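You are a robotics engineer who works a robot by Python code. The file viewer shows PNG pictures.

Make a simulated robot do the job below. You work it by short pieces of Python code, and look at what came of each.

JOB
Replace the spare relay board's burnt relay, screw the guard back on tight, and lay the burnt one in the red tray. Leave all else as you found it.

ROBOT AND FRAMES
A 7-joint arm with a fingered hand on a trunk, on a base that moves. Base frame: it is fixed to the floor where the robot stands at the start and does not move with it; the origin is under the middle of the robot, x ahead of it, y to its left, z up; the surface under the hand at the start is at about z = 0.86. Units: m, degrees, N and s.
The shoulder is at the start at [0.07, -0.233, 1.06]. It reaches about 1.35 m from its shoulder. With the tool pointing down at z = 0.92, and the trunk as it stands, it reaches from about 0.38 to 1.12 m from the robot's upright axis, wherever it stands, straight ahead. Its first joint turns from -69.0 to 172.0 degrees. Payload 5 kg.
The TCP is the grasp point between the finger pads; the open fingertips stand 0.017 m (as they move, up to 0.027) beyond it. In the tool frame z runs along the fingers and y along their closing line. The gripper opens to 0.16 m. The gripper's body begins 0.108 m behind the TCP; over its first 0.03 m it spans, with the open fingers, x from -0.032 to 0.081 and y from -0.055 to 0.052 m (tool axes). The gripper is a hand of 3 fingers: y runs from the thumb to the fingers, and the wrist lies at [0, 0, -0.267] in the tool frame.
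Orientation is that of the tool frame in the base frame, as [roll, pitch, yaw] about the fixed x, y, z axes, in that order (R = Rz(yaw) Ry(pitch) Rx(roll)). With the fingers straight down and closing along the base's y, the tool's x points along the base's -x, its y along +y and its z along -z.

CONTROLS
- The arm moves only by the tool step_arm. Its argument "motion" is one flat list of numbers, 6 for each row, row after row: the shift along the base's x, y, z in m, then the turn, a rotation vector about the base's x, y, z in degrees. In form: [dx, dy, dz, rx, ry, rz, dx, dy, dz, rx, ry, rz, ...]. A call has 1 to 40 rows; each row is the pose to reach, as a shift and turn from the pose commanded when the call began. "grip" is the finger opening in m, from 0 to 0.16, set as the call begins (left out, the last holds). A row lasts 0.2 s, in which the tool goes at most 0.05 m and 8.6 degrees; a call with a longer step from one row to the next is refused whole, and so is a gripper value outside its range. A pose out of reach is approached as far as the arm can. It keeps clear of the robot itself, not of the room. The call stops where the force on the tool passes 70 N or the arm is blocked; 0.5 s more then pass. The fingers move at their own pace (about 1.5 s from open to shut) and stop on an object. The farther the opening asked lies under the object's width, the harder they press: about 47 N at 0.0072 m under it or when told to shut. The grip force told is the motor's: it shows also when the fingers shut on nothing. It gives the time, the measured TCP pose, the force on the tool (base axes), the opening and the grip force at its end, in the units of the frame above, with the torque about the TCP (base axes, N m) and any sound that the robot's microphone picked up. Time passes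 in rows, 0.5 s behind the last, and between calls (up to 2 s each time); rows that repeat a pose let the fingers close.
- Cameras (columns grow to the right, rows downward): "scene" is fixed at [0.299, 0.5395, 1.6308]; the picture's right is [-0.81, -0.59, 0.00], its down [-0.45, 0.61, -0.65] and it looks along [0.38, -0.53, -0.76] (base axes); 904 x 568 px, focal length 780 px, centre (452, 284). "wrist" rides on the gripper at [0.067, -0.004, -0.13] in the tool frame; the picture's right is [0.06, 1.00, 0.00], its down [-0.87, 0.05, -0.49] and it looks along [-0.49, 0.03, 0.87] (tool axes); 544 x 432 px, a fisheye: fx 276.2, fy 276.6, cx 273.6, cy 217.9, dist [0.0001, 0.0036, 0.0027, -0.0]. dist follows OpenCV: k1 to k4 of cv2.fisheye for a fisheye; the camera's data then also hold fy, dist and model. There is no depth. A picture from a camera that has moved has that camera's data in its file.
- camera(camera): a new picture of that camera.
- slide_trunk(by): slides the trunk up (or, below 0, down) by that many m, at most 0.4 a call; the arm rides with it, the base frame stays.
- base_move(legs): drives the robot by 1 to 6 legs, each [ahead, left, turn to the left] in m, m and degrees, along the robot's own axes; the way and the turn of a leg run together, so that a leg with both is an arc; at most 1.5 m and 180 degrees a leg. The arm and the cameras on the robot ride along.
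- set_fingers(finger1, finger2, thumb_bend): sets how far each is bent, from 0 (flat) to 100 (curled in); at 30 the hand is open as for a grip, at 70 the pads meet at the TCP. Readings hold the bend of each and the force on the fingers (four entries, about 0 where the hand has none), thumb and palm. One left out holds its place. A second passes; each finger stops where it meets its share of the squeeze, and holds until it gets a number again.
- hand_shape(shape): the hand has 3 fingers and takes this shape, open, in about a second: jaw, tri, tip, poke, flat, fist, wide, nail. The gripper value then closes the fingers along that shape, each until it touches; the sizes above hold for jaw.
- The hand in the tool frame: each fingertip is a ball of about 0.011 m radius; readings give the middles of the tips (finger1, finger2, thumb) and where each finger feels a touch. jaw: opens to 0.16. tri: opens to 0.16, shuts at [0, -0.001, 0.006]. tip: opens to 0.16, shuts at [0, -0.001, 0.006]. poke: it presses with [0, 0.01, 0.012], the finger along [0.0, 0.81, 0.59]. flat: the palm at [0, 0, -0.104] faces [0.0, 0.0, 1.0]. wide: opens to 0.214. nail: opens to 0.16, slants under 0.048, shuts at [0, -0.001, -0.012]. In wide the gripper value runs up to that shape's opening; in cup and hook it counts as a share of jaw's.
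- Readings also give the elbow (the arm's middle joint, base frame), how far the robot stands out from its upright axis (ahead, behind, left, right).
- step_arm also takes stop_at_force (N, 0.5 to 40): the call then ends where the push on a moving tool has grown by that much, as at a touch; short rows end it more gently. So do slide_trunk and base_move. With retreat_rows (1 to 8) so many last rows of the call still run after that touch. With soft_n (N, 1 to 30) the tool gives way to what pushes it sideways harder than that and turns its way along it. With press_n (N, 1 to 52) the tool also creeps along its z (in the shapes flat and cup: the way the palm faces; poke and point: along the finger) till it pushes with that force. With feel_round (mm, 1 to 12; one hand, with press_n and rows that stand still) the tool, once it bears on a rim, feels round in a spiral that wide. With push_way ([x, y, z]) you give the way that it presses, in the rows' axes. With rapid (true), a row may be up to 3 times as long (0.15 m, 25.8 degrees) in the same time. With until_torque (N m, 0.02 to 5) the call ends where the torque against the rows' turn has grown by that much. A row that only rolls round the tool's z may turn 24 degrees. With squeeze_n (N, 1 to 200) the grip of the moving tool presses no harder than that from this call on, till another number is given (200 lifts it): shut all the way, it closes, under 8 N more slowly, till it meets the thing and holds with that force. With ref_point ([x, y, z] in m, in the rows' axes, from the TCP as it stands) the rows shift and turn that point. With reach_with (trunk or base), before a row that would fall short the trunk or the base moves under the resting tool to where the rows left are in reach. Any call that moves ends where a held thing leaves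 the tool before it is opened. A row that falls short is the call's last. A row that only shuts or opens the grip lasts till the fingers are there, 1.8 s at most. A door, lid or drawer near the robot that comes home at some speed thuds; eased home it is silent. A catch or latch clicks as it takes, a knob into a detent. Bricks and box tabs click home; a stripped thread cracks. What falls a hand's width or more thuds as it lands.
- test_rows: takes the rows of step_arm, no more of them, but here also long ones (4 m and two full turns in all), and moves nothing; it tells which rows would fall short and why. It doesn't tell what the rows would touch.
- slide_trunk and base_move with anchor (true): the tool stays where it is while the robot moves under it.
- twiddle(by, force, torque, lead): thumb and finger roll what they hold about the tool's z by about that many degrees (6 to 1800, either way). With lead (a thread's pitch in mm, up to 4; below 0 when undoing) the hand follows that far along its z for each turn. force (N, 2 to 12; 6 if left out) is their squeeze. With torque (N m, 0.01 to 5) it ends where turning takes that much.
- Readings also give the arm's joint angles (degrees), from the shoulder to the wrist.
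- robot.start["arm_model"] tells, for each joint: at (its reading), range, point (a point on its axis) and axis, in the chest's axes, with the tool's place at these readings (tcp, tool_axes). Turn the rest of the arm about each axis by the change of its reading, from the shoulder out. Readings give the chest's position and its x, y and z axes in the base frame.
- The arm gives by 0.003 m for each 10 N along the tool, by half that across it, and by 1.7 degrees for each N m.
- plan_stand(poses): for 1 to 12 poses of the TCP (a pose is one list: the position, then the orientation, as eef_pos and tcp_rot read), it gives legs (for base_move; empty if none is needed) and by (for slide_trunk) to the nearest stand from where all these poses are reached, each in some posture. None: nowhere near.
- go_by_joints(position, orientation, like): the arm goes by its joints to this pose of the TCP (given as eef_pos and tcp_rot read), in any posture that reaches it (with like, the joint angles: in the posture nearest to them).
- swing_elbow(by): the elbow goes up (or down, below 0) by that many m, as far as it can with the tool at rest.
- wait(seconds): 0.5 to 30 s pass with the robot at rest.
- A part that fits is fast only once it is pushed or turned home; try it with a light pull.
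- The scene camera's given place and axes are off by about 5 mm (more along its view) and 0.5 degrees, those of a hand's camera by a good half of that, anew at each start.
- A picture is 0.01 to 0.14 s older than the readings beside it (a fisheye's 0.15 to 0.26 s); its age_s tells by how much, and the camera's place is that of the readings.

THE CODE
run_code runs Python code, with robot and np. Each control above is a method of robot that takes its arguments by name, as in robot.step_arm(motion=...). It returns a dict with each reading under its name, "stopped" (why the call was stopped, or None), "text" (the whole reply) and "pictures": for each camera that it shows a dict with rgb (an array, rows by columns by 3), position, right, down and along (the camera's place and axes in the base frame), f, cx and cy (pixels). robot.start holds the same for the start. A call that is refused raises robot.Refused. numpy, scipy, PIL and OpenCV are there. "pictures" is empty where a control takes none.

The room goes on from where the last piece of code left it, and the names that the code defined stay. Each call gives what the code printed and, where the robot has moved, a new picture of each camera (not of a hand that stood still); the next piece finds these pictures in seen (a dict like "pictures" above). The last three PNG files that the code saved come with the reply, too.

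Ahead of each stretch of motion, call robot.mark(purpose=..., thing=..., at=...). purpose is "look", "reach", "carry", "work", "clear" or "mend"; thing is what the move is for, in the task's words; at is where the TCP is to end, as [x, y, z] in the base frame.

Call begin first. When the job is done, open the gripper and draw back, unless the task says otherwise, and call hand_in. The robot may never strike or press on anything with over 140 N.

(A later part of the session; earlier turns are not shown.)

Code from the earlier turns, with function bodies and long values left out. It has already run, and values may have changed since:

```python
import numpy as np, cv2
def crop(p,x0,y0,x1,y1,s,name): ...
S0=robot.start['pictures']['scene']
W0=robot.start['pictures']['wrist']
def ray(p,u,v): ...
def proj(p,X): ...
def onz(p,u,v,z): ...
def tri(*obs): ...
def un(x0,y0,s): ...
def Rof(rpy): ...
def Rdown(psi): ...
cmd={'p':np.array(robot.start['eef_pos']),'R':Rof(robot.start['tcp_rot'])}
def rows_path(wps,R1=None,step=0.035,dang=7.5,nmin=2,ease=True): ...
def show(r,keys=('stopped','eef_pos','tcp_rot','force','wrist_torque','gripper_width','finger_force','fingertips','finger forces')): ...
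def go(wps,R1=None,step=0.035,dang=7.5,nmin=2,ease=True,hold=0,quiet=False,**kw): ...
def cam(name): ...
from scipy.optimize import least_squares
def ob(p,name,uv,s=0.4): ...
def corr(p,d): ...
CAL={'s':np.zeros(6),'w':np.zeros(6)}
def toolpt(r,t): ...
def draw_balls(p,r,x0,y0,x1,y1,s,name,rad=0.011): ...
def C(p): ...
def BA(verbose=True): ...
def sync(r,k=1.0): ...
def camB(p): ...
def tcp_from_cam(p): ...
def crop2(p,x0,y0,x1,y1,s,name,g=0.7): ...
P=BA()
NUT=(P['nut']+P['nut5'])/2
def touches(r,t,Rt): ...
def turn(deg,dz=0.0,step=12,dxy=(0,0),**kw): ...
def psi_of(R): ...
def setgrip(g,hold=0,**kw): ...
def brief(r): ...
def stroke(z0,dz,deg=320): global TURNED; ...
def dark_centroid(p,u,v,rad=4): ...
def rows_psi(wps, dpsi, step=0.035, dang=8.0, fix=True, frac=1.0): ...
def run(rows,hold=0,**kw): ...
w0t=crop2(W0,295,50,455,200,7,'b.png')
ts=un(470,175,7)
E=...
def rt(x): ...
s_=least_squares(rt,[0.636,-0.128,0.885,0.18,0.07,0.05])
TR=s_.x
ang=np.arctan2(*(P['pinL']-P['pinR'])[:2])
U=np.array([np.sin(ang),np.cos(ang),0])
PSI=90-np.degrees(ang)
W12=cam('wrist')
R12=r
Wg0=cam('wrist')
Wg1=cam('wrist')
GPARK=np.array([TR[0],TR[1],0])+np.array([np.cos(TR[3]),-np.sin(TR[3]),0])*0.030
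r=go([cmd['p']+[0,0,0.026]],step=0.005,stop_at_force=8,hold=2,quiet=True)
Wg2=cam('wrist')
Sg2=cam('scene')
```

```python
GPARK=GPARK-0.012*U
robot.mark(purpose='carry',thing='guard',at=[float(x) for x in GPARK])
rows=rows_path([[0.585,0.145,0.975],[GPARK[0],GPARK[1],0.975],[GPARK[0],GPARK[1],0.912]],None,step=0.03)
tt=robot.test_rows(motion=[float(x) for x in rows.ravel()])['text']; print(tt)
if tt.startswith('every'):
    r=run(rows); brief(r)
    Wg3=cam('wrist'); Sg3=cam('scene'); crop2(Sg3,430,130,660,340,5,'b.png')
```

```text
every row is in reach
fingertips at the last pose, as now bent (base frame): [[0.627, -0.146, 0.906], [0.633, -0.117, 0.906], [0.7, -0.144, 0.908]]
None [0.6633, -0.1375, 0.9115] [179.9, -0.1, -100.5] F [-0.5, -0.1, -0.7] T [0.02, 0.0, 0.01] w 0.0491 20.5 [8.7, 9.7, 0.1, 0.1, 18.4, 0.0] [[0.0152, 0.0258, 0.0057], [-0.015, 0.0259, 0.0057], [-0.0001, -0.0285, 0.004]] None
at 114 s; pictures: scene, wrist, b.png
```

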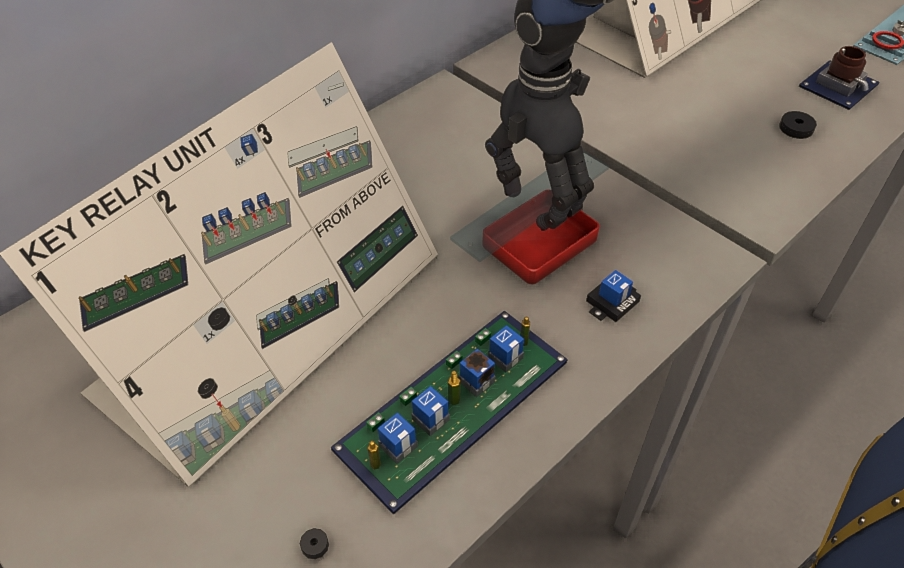

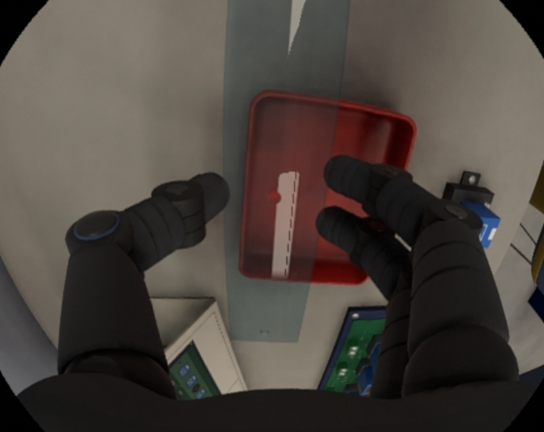

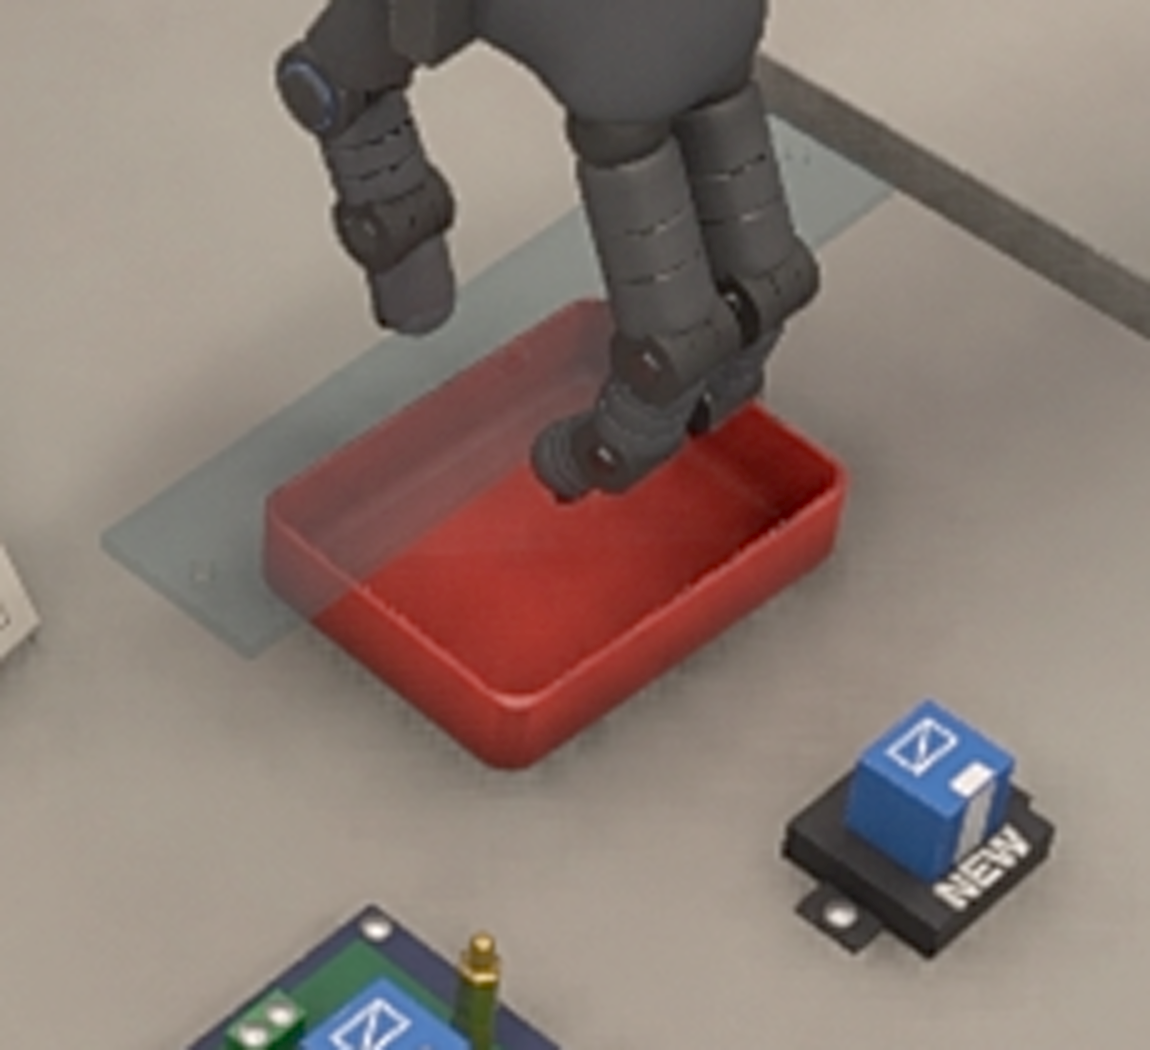

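```python
p0=cmd['p'].copy()
r=go([[p0[0],p0[1],0.888]],step=0.002,ease=False,stop_at_force=2.5,quiet=True); brief(r)
Wg4=cam('wrist'); print(tcp_from_cam(Wg4)[0])
crop2(cam('scene'),430,130,660,340,5,'b.png')
```

```text
stopped in row 10: the force on the tool changed by as much as was asked; the commanded pose now lies on the row's line, as far along as the tool got [0.6637, -0.1384, 0.8969] [179.9, -0.1, -100.5] F [0.0, 0.3, -0.6] T [-0.02, 0.02, -0.01] w 0.049 20.3 [9.0, 10.1, 0.0, 0.0, 19.2, 0.1] [[0.0156, 0.0259, 0.006], [-0.015, 0.0257, 0.0053], [0.0005, -0.0272, 0.0038]] None
[ 0.6643 -0.137   0.8965]
at 117 s; pictures: scene, wrist, b.png
```

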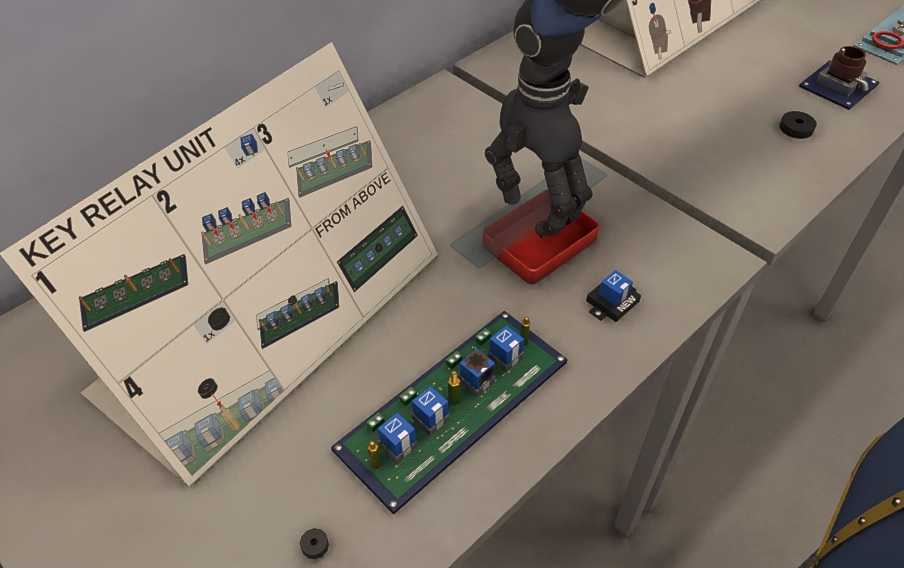

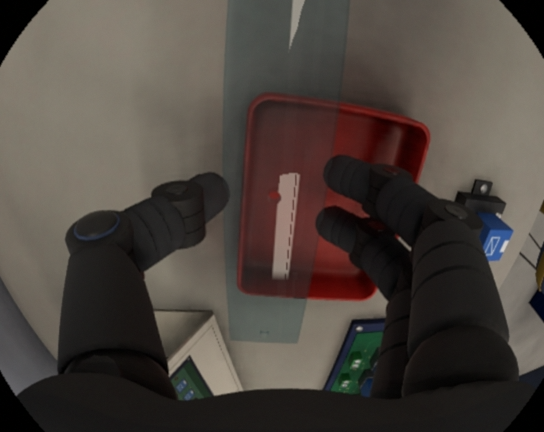

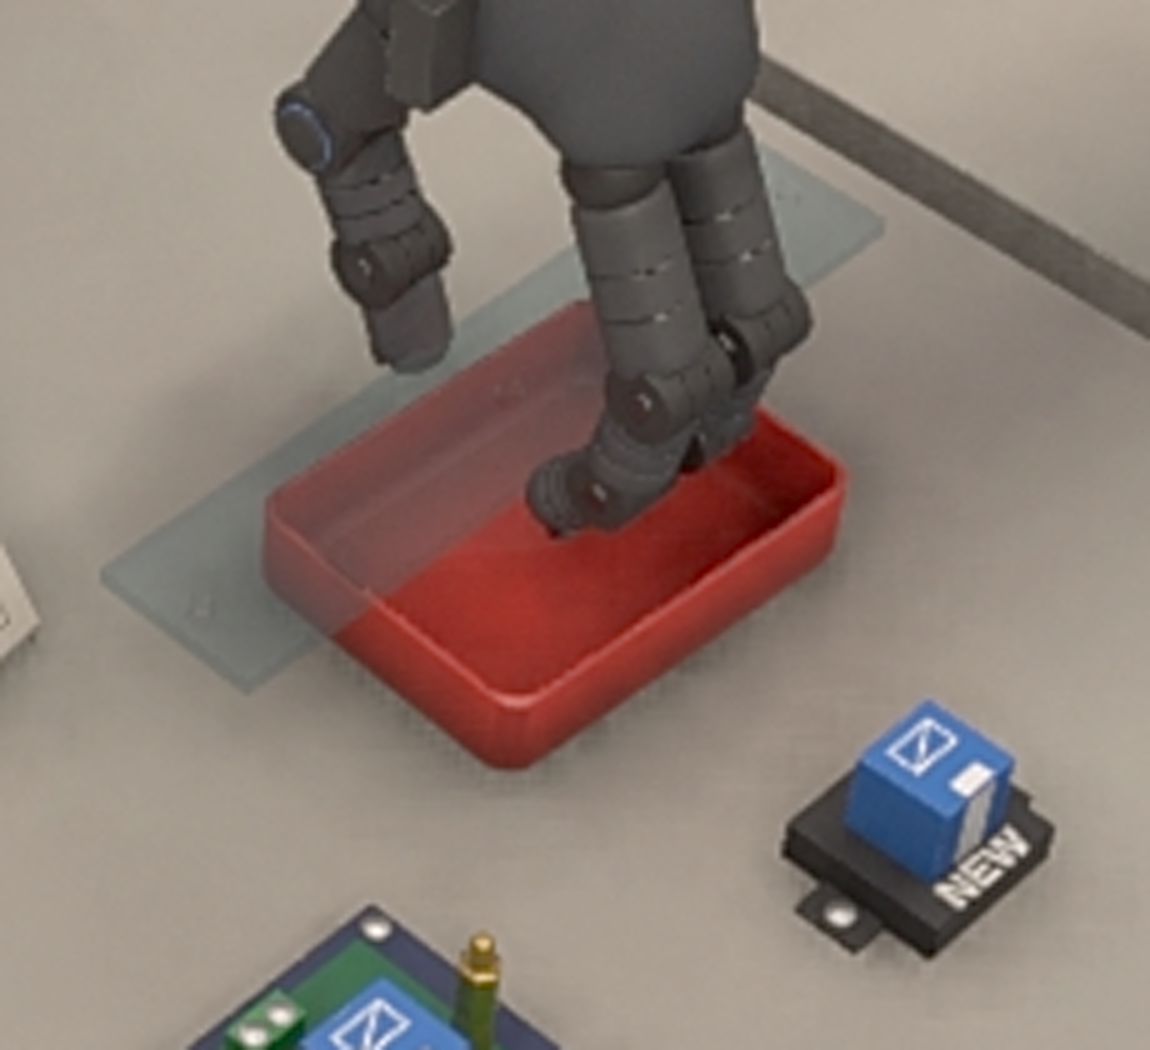

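```python
cmd['p']=np.array([p0[0],p0[1],0.8967]); cmd['R']=Rdown(PSI)
robot.mark(purpose='clear',thing='guard',at=[float(p0[0]),float(p0[1]),0.925])
r=setgrip(0.064,hold=2); brief(r)
GPARKPOSE=cmd['p'].copy(); Wg5=cam('wrist')
r=go([cmd['p']+[0,0,0.028]],step=0.02,quiet=True); brief(r)
B3=NUT-0.0362*U
robot.mark(purpose='reach',thing='burnt relay',at=[float(B3[0]),float(B3[1]),0.903])
r=go([[cmd['p'][0]-0.005,cmd['p'][1]+0.02,0.975],[B3[0],B3[1]-0.01,0.975],[B3[0],B3[1],0.94]],Rdown(PSI),grip=0.046,hold=1,quiet=True); brief(r)
W13=cam('wrist'); R13=r; S13=cam('scene'); print(tcp_from_cam(W13)[0],cmd['p'])
w13=crop2(W13,180,60,380,300,5,'a.png'); crop2(S13,430,130,660,340,5,'b.png')
```

```text
None [0.6641, -0.1369, 0.897] [179.9, -0.1, -100.5] F [-0.16, -0.21, -0.03] T [0.01, 0.0, -0.01] w 0.0639 0.0 [0.0, 0.1, 0.0, 0.0, 0.0, 0.0] None None
None [0.664, -0.1375, 0.9264] [179.9, 0.0, -100.5] F [0.3, 0.2, 0.8] T [0.02, -0.01, -0.03] w 0.0639 0.0 [0.0, 0.1, 0.1, 0.1, 0.0, 0.0] None None
None [0.5747, 0.121, 0.9408] [179.9, -0.2, -100.5] F [-0.5, 0.0, -0.5] T [0.02, -0.02, 0.02] w 0.0444 0.2 [0.0, 0.0, 0.0, 0.1, 0.0, 0.0] None None
[0.576  0.122  0.9395] [0.5755 0.1201 0.94  ]
at 122 s; pictures: scene, wrist, a.png, b.png
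```

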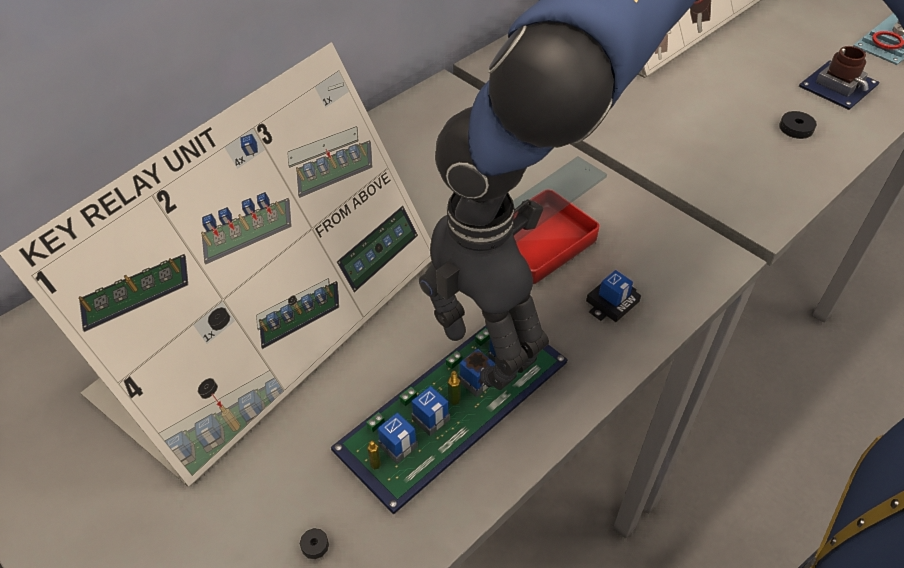

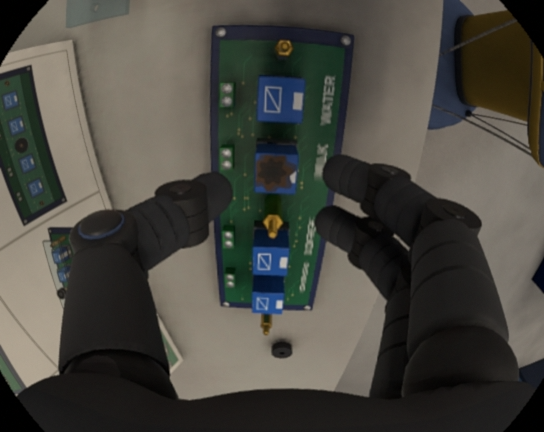

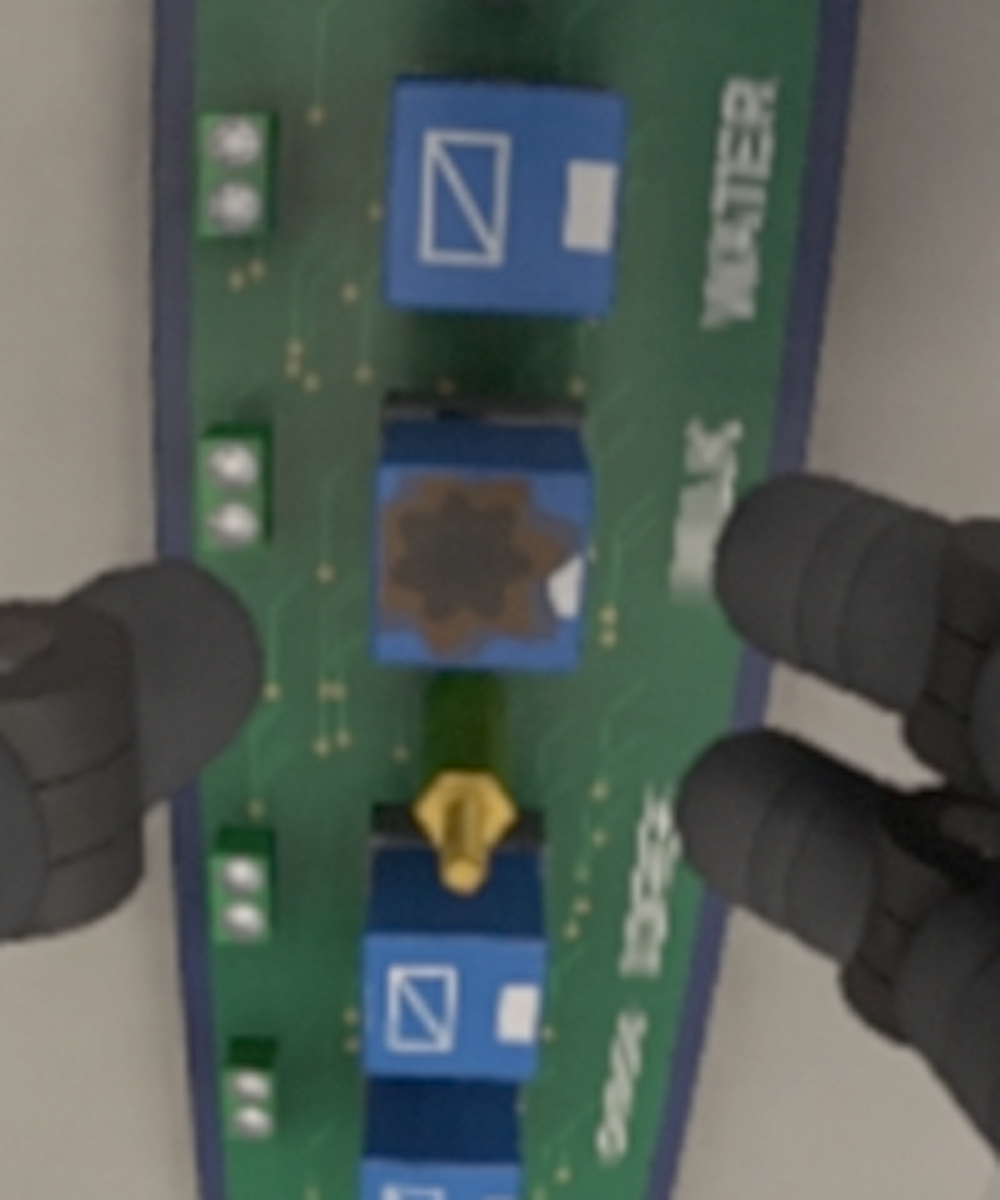

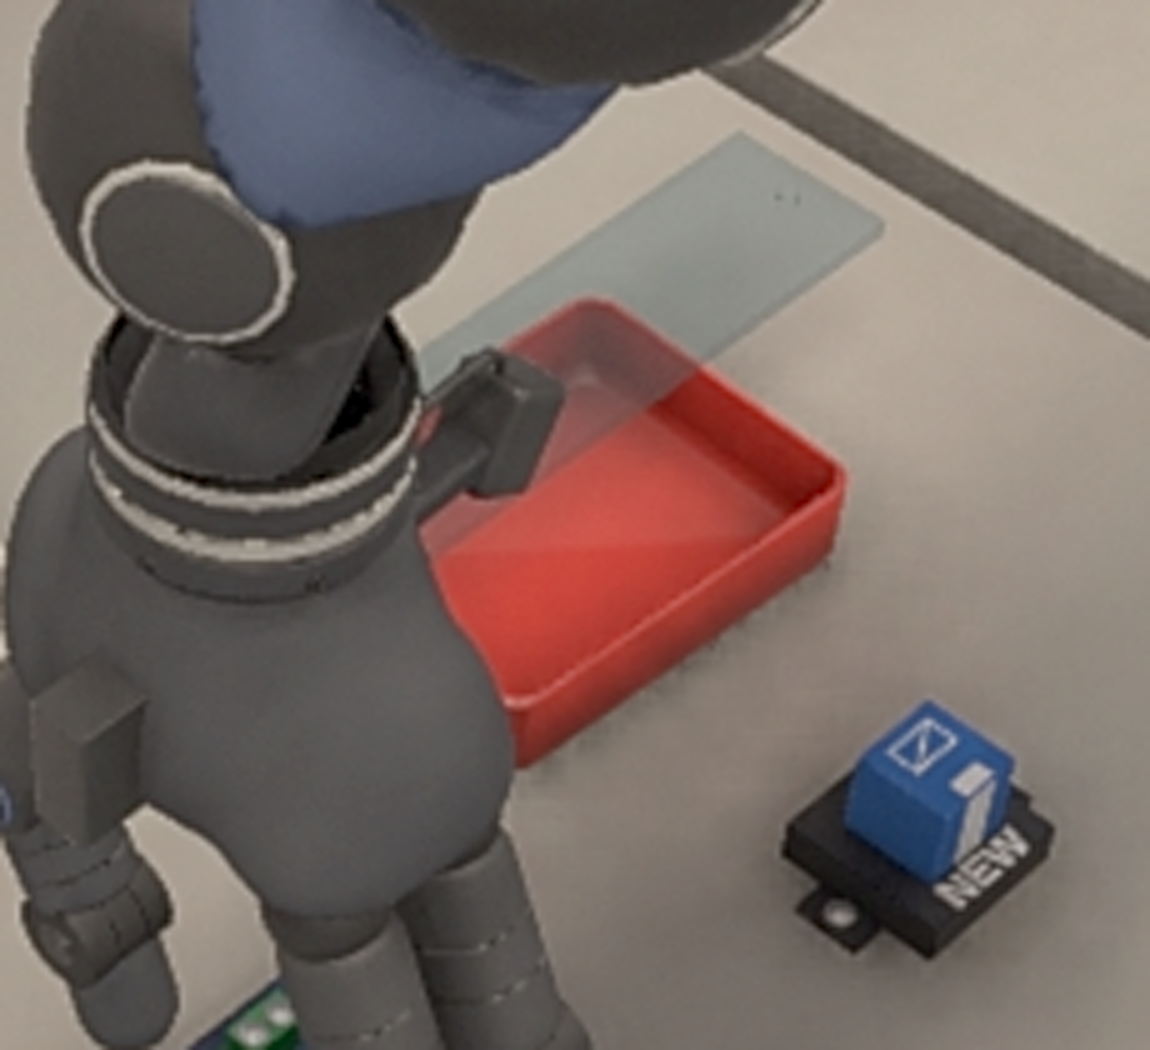

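```python
P=BA(False); print(CAL, P['nut'],P['l4'],P['l2'],P['lN'],P['mN'])
ztop=P['l4'][2]
cs=np.array([onz(C(W13),*w13(*uv),ztop) for uv in [(376,463),(594,471),(581,673),(372,663)]])
t,Rt=tcp_from_cam(W13); ct=cs.mean(0); print(cs,ct,'in tool',Rt.inv().apply(ct-t))
print([np.linalg.norm(cs[i]-cs[(i+1)%4]) for i in range(4)],[np.degrees(np.arctan2(*(cs[a_]-cs[b_])[:2])) for a_,b_ in ((3,0),(2,1))])
cs4=np.array([onz(C(W13),*w13(*uv),ztop) for uv in [(394,82),(628,95),(610,318),(386,305)]]); print(cs4.mean(0)+0.0483*U-t, ct-t)
```

```text
{'s': array([-0.7748,  4.0706,  0.701 ,  0.0013, -0.1986,  0.5668]), 'w': array([ 0.0353,  1.9874,  3.3292, -0.243 , -0.5575, -0.0608])} [0.5819 0.1554 0.9277] [0.5714 0.0715 0.9065] [0.5933 0.1903 0.9067] [ 0.5121 -0.087   0.8978] [ 0.4969 -0.0842  0.8981]
[[0.5868 0.1037 0.9065]
 [0.5607 0.108  0.9065]
 [0.5648 0.1347 0.9065]
 [0.5914 0.13   0.9065]] [0.5759 0.1191 0.9065] in tool [ 0.0026 -0.0005  0.033 ]
[np.float64(0.02644744513377754), np.float64(0.02706196607547391), np.float64(0.026970639932129656), np.float64(0.026676279157379686)] [np.float64(9.838842693282228), np.float64(8.72771497738039)]
[ 0.0002 -0.0005 -0.033 ] [-0.0001 -0.0029 -0.033 ]
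at 122 s; pictures: none, as the robot has not moved
```

```python
r=robot.wait(seconds=0.5); W13b=cam('wrist'); print(r['eef_pos'],tcp_from_cam(W13b)[0])
crop2(np.hstack([W13['rgb'][20:340,200:360],W13b['rgb'][20:340,200:360]]),0,0,320,320,4,'a.png')
def shift_at(A,B,u,v,h=10):
    a_=cv2.cvtColor(A['rgb'],cv2.COLOR_RGB2GRAY).astype(np.float32); b_=cv2.cvtColor(B['rgb'],cv2.COLOR_RGB2GRAY).astype(np.float32)
    u=int(round(u)); v=int(round(v)); m=8
    T=cv2.resize(a_[v-h:v+h+1,u-h:u+h+1],None,fx=8,fy=8,interpolation=cv2.INTER_CUBIC); I=cv2.resize(b_[v-h-m:v+h+m+1,u-h-m:u+h+m+1],None,fx=8,fy=8,interpolation=cv2.INTER_CUBIC)
    res=cv2.matchTemplate(I,T,cv2.TM_CCOEFF_NORMED); _,mx,_,loc=cv2.minMaxLoc(res); return np.array(loc)/8-m,round(mx,3)
for uv in [(221,33),(345,41),(273,100),(276,173),(265,262),(262,303),(307,307)]: print(uv,shift_at(W13,W13b,*uv))
```

```text
[0.5745, 0.121, 0.9413] [0.576  0.1212 0.9401]
(221, 33) (array([-3.75, -4.5 ]), 0.987)
(345, 41) (array([ 1.625, -4.25 ]), 0.974)
(273, 100) (array([-1.875, -2.   ]), 0.937)
(276, 173) (array([-1.125,  1.25 ]), 0.959)
(265, 262) (array([-1.75 ,  3.875]), 0.934)
(262, 303) (array([-1.625,  4.5  ]), 0.971)
(307, 307) (array([-0.125,  3.5  ]), 0.998)
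at 122 s; pictures: scene, wrist, a.png
```

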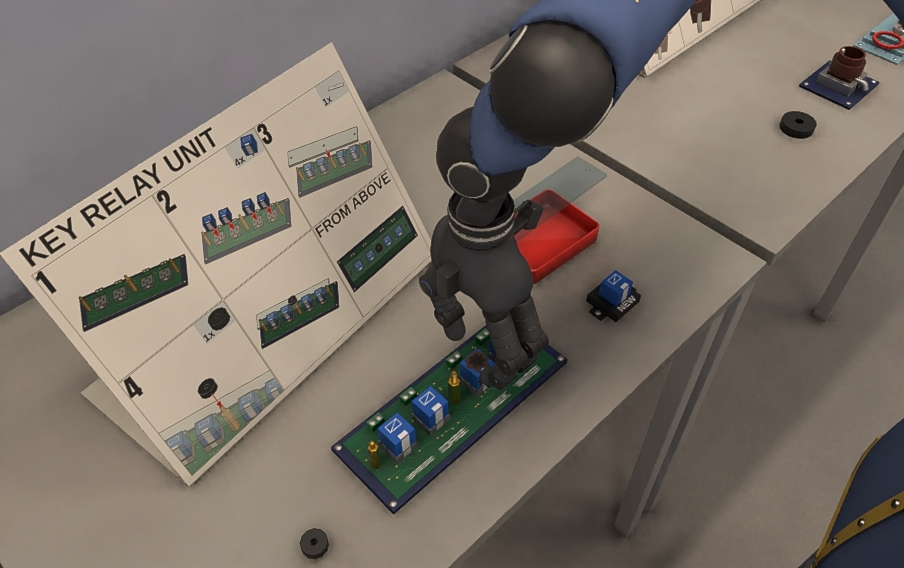

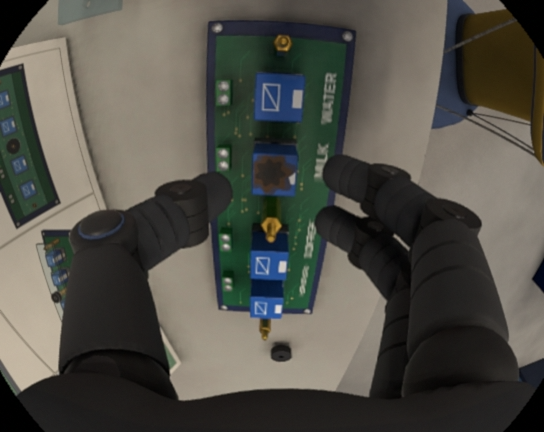

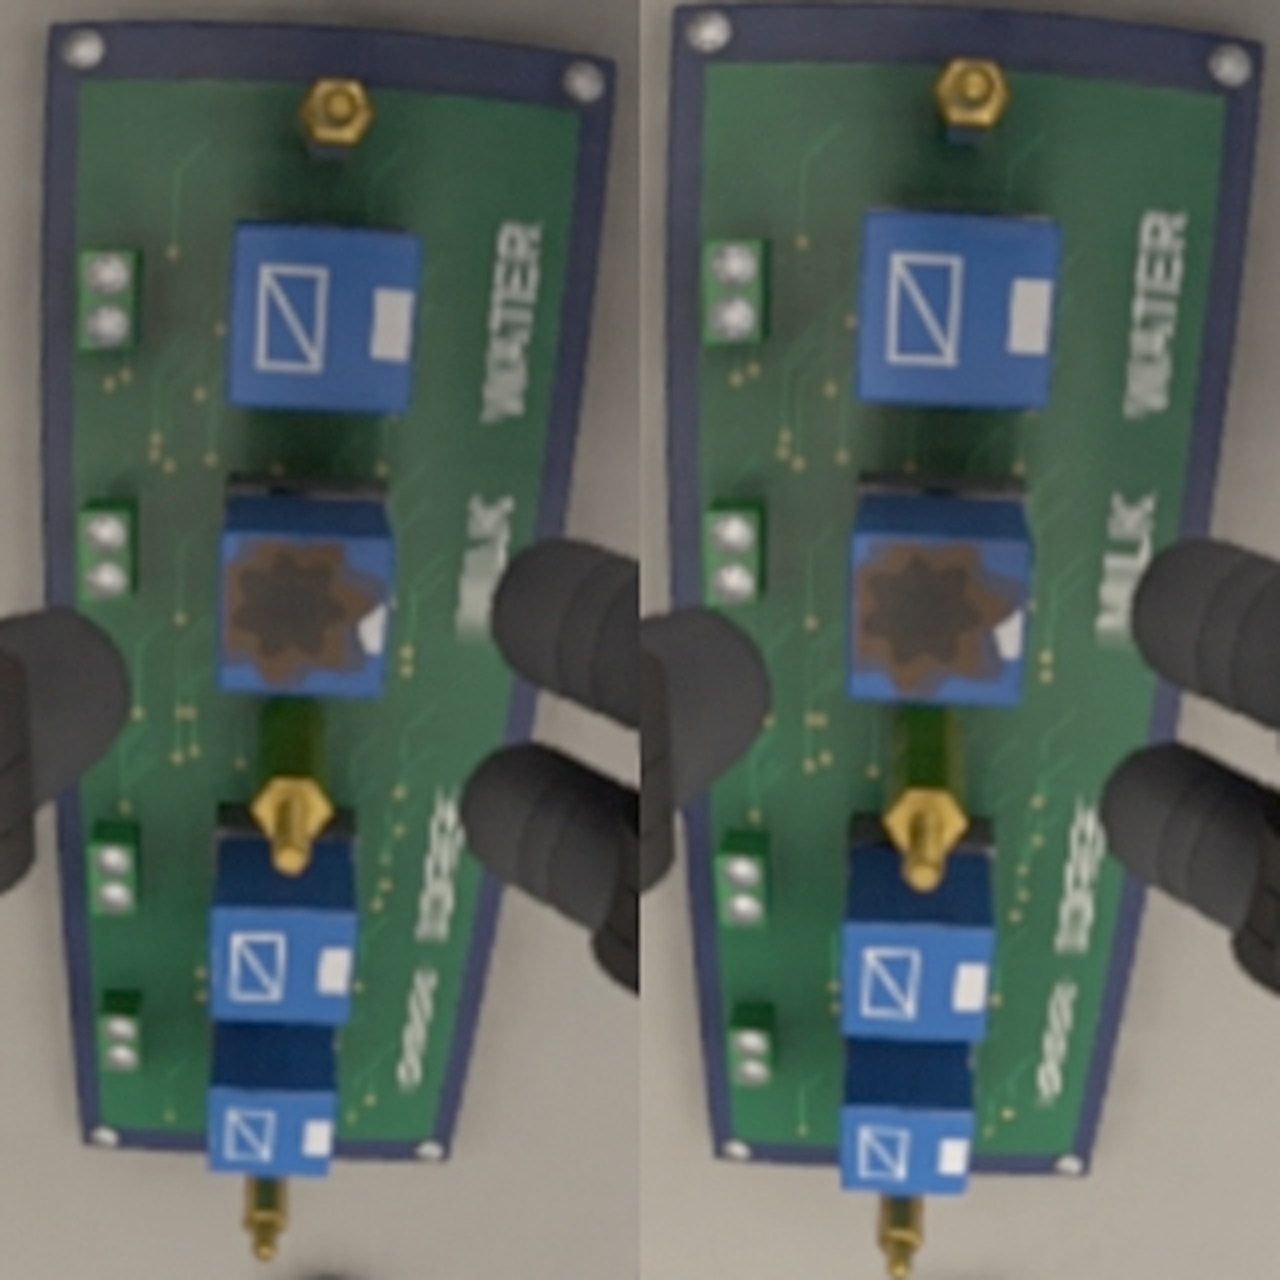

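```python
f=un(200-160,20,4)
cs=np.array([onz(C(W13b),*f(*uv),ztop) for uv in [(852,533),(1033,540),(1020,706),(849,697)]])
t,Rt=tcp_from_cam(W13b); ct=cs.mean(0); dt=Rt.inv().apply(ct-t); print(ct,'in tool',dt,[round(np.linalg.norm(cs[i]-cs[(i+1)%4]),4) for i in range(4)])
def settled():
    r=robot.wait(seconds=0.5); W=cam('wrist'); return r,W
d=ct-t; tgt=cmd['p']+[d[0],d[1]*0.7,0]; tgt[2]=0.903; print(tgt)
r=go([[tgt[0],tgt[1],0.925],tgt],step=0.012,grip=0.040,stop_at_force=5,quiet=True); brief(r)
r,Wr0=settled(); print(tcp_from_cam(Wr0)[0],cmd['p'])
draw_balls(Wr0,r,190,110,370,290,6,'a.png')
```

```text
[0.577  0.1193 0.9065] in tool [ 0.0015 -0.0014  0.0336] [np.float64(0.0276), np.float64(0.028), np.float64(0.0278), np.float64(0.0275)]
[0.5766 0.1187 0.903 ]
None [0.5763, 0.1203, 0.9033] [179.9, -0.1, -100.5] F [0.5, 0.4, 0.4] T [-0.01, -0.01, -0.02] w 0.0393 0.1 [0.0, 0.1, 0.0, 0.1, 0.0, 0.1] None None
[0.5759 0.1207 0.9034] [0.5766 0.1187 0.903 ]
at 125 s; pictures: scene, wrist, a.png
```

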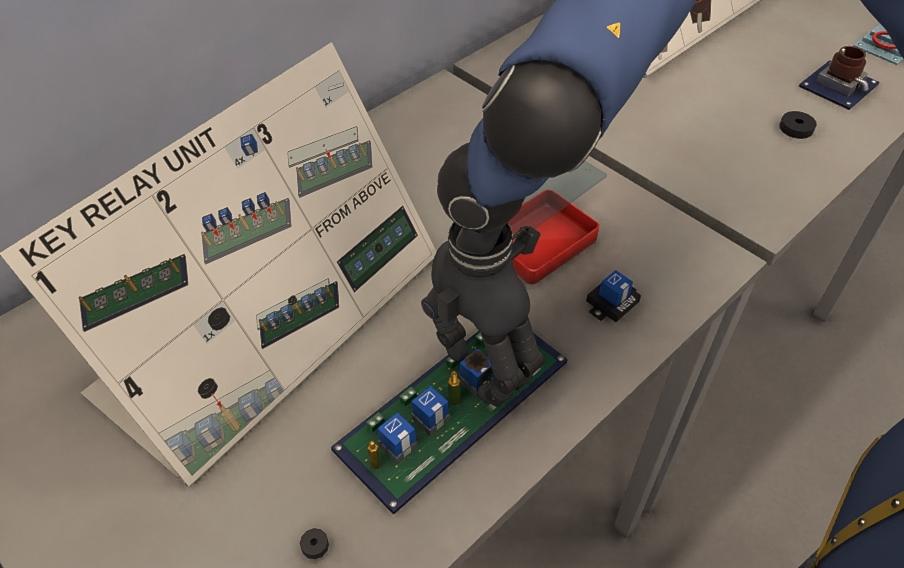

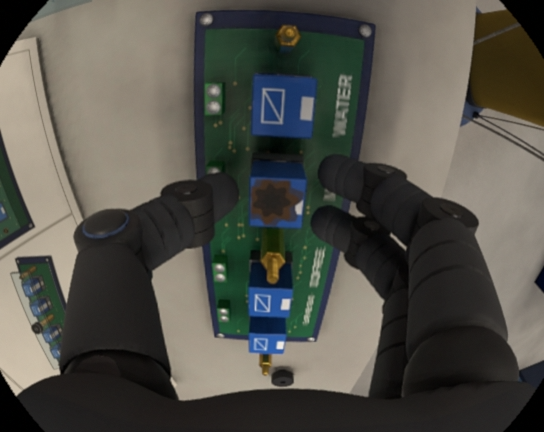

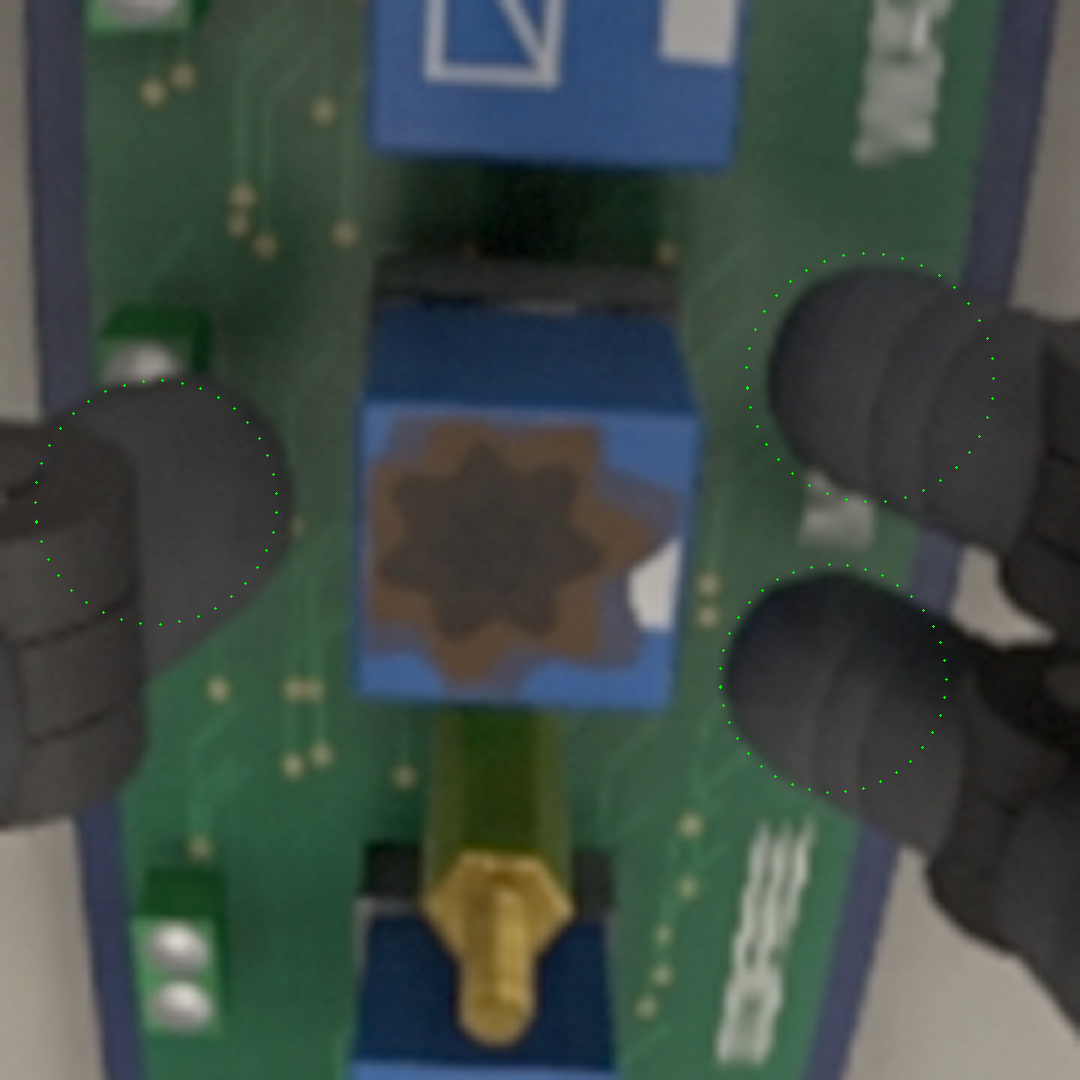

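```python
f=un(190,110,6)
def top_in_tool(W,uvs,side=0.0277):
    t,Rt=tcp_from_cam(W); q=C(W)
    def sides(z):
        cs=np.array([onz(q,*uv,z) for uv in uvs]); return cs,np.mean([np.linalg.norm(cs[i]-cs[(i+1)%4]) for i in range(4)])
    z=t[2]
    for _ in range(5):
        cs,s=sides(z); z=q['position'][2]-(q['position'][2]-z)*side/s
    cs,s=sides(z); ct=Rt.inv().apply(cs-t)
    e=(ct[1]-ct[0])+(ct[2]-ct[3]); e2=(ct[0]-ct[3])+(ct[1]-ct[2])
    return ct.mean(0),round(np.degrees(np.arctan2(-e[0],e[1])),2),round(np.degrees(np.arctan2(e2[1],e2[0])),2)
print(top_in_tool(Wr0,[f(*uv) for uv in [(362,403),(702,418),(671,710),(357,696)]]))
robot.mark(purpose='work',thing='burnt relay',at=[float(B3[0]),float(B3[1]),0.93])
r=go([cmd['p']-0.0012*U],nmin=1,hold=7,grip=0.0,squeeze_n=35,quiet=True); brief(r)
r,Wr1=settled(); brief(r); print(r['fingertips'],tcp_from_cam(Wr1)[0],cmd['p'])
RPOSE=(cmd['p'].copy(),cmd['R']); Rr1=r; Sr1=cam('scene')
crop2(Wr1,190,110,370,290,6,'a.png')
```

```text
(array([ 0.0005,  0.0002, -0.0039]), np.float64(-0.82), np.float64(-0.57))
None [0.5757, 0.1185, 0.9033] [179.8, -0.1, -100.4] F [-0.19, -0.3, 0.01] T [-0.01, 0.05, 0.04] w 0.0231 34.9 [15.4, 16.6, 0.0, 0.0, 30.7, 0.0] [[0.0132, 0.0154, 0.0062], [-0.0147, 0.0152, 0.0061], [-0.0003, -0.0123, 0.0038]] None
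None [0.5757, 0.1185, 0.9033] [179.8, -0.1, -100.4] F [-1.84, 0.1, 0.21] T [-0.01, 0.05, 0.05] w 0.0231 34.2 [15.4, 16.7, 0.0, 0.1, 30.8, 0.1] [[0.0127, 0.0146, 0.007], [-0.015, 0.0148, 0.0064], [-0.0007, -0.013, 0.0041]] None
[[0.0147, 0.0218, 0.0048], [-0.0145, 0.0221, 0.0069], [-0.0003, -0.0217, 0.0039]] [0.5768 0.1187 0.9023] [0.5763 0.1175 0.903 ]
at 127 s; pictures: scene, wrist, a.png
```

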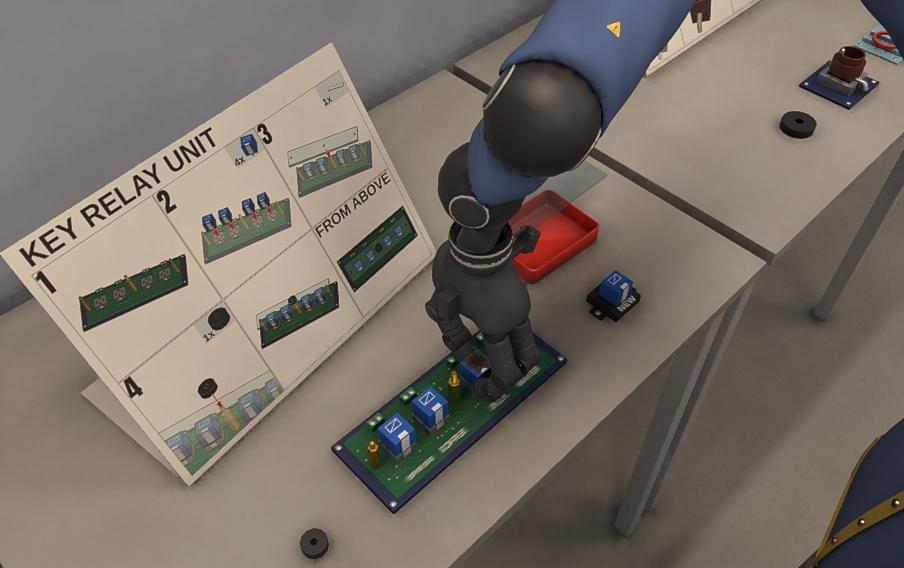

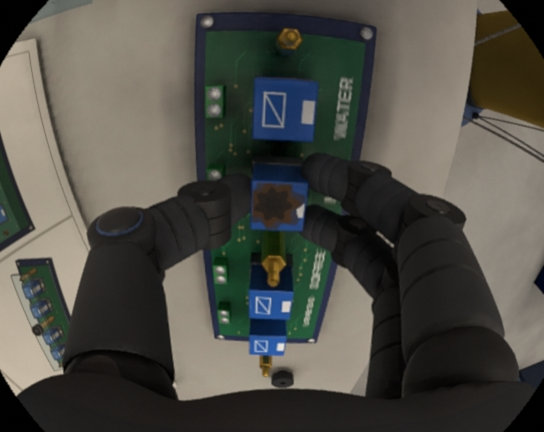

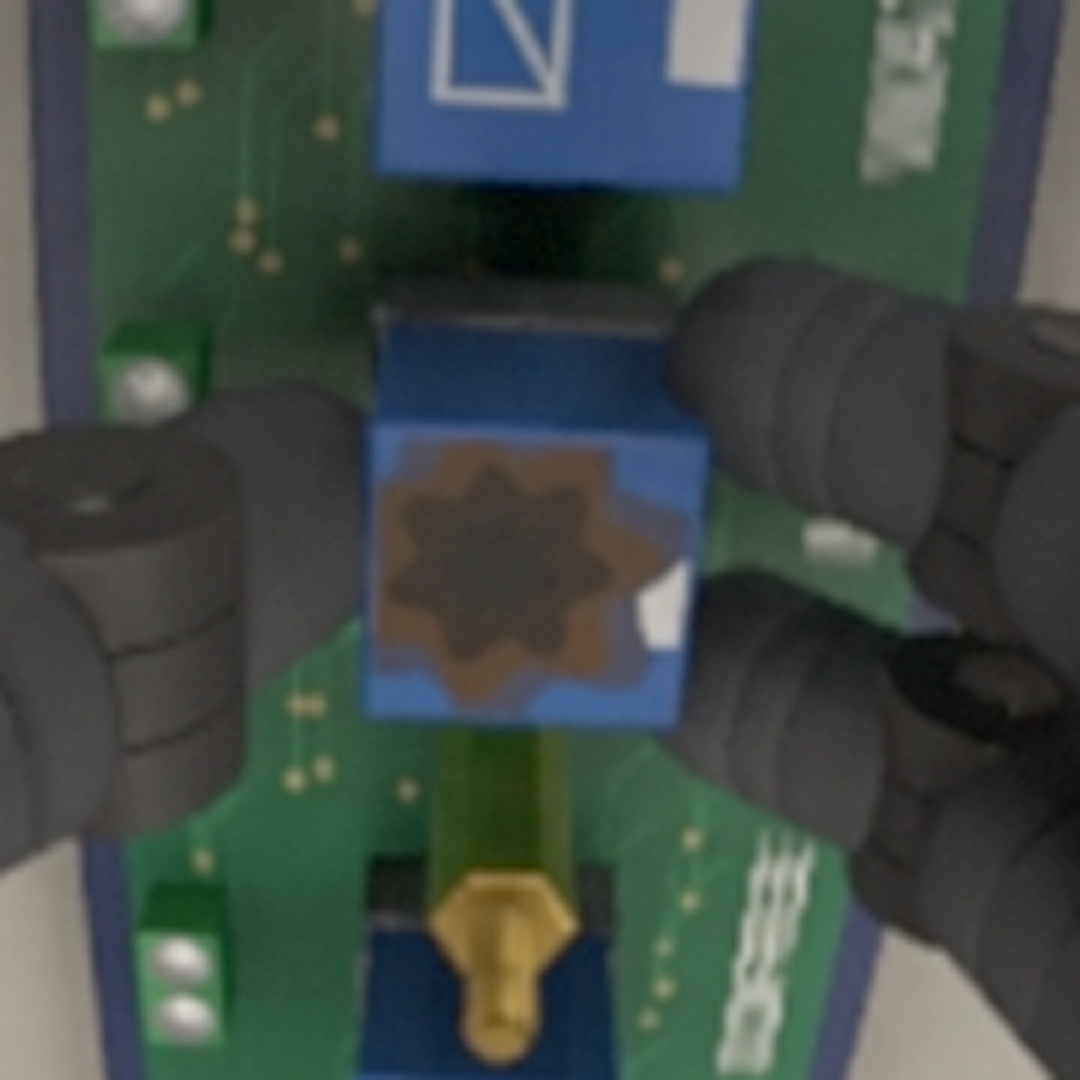

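```python
r=go([cmd['p']+[0,0,0.006]],step=0.002,ease=False,stop_at_force=38,quiet=True); brief(r); print(r['text'].splitlines()[-1])
if not r['stopped']:
    r=go([cmd['p']+[0,0,0.026]],step=0.004,ease=False,stop_at_force=35,quiet=True); brief(r); print(r['text'].splitlines()[-1])
r,Wr2=settled(); brief(r); print(tcp_from_cam(Wr2)[0],cmd['p'])
Sr2=cam('scene')
crop2(Wr2,190,110,370,290,6,'a.png'); crop2(Sr2,420,310,540,410,9,'b.png')
```

```text
None [0.5767, 0.1183, 0.9114] [179.9, 0.0, -100.5] F [-2.2, 0.9, -1.3] T [0.02, 0.07, 0.02] w 0.0232 35.2 [16.3, 17.2, 0.0, 0.0, 31.6, 0.0] [[0.0126, 0.0144, 0.0062], [-0.0147, 0.0152, 0.0059], [0.0004, -0.0134, 0.004]] None
heard: pop
None [0.5757, 0.1175, 0.9353] [179.9, -0.1, -100.5] F [-0.4, 0.1, -0.3] T [-0.01, 0.01, 0.0] w 0.0234 35.5 [16.1, 16.3, 0.0, 0.1, 32.8, 0.0] [[0.013, 0.0151, 0.006], [-0.0154, 0.015, 0.0069], [-0.0002, -0.0125, 0.0036]] None
chest axes: [[1.0, 0.0, -0.0041], [0.0, 1.0, 0.0017], [0.0041, -0.0017, 1.0]]
None [0.5758, 0.1175, 0.9354] [179.9, -0.1, -100.5] F [-0.13, 0.07, -0.16] T [0.0, -0.01, 0.0] w 0.0234 35.0 [16.2, 16.3, 0.0, 0.1, 32.9, 0.1] [[0.0135, 0.0149, 0.0059], [-0.015, 0.0151, 0.0056], [0.0002, -0.0134, 0.0039]] None
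[0.5774 0.118  0.9335] [0.5763 0.1175 0.935 ]
at 132 s; pictures: scene, wrist, a.png, b.png
```

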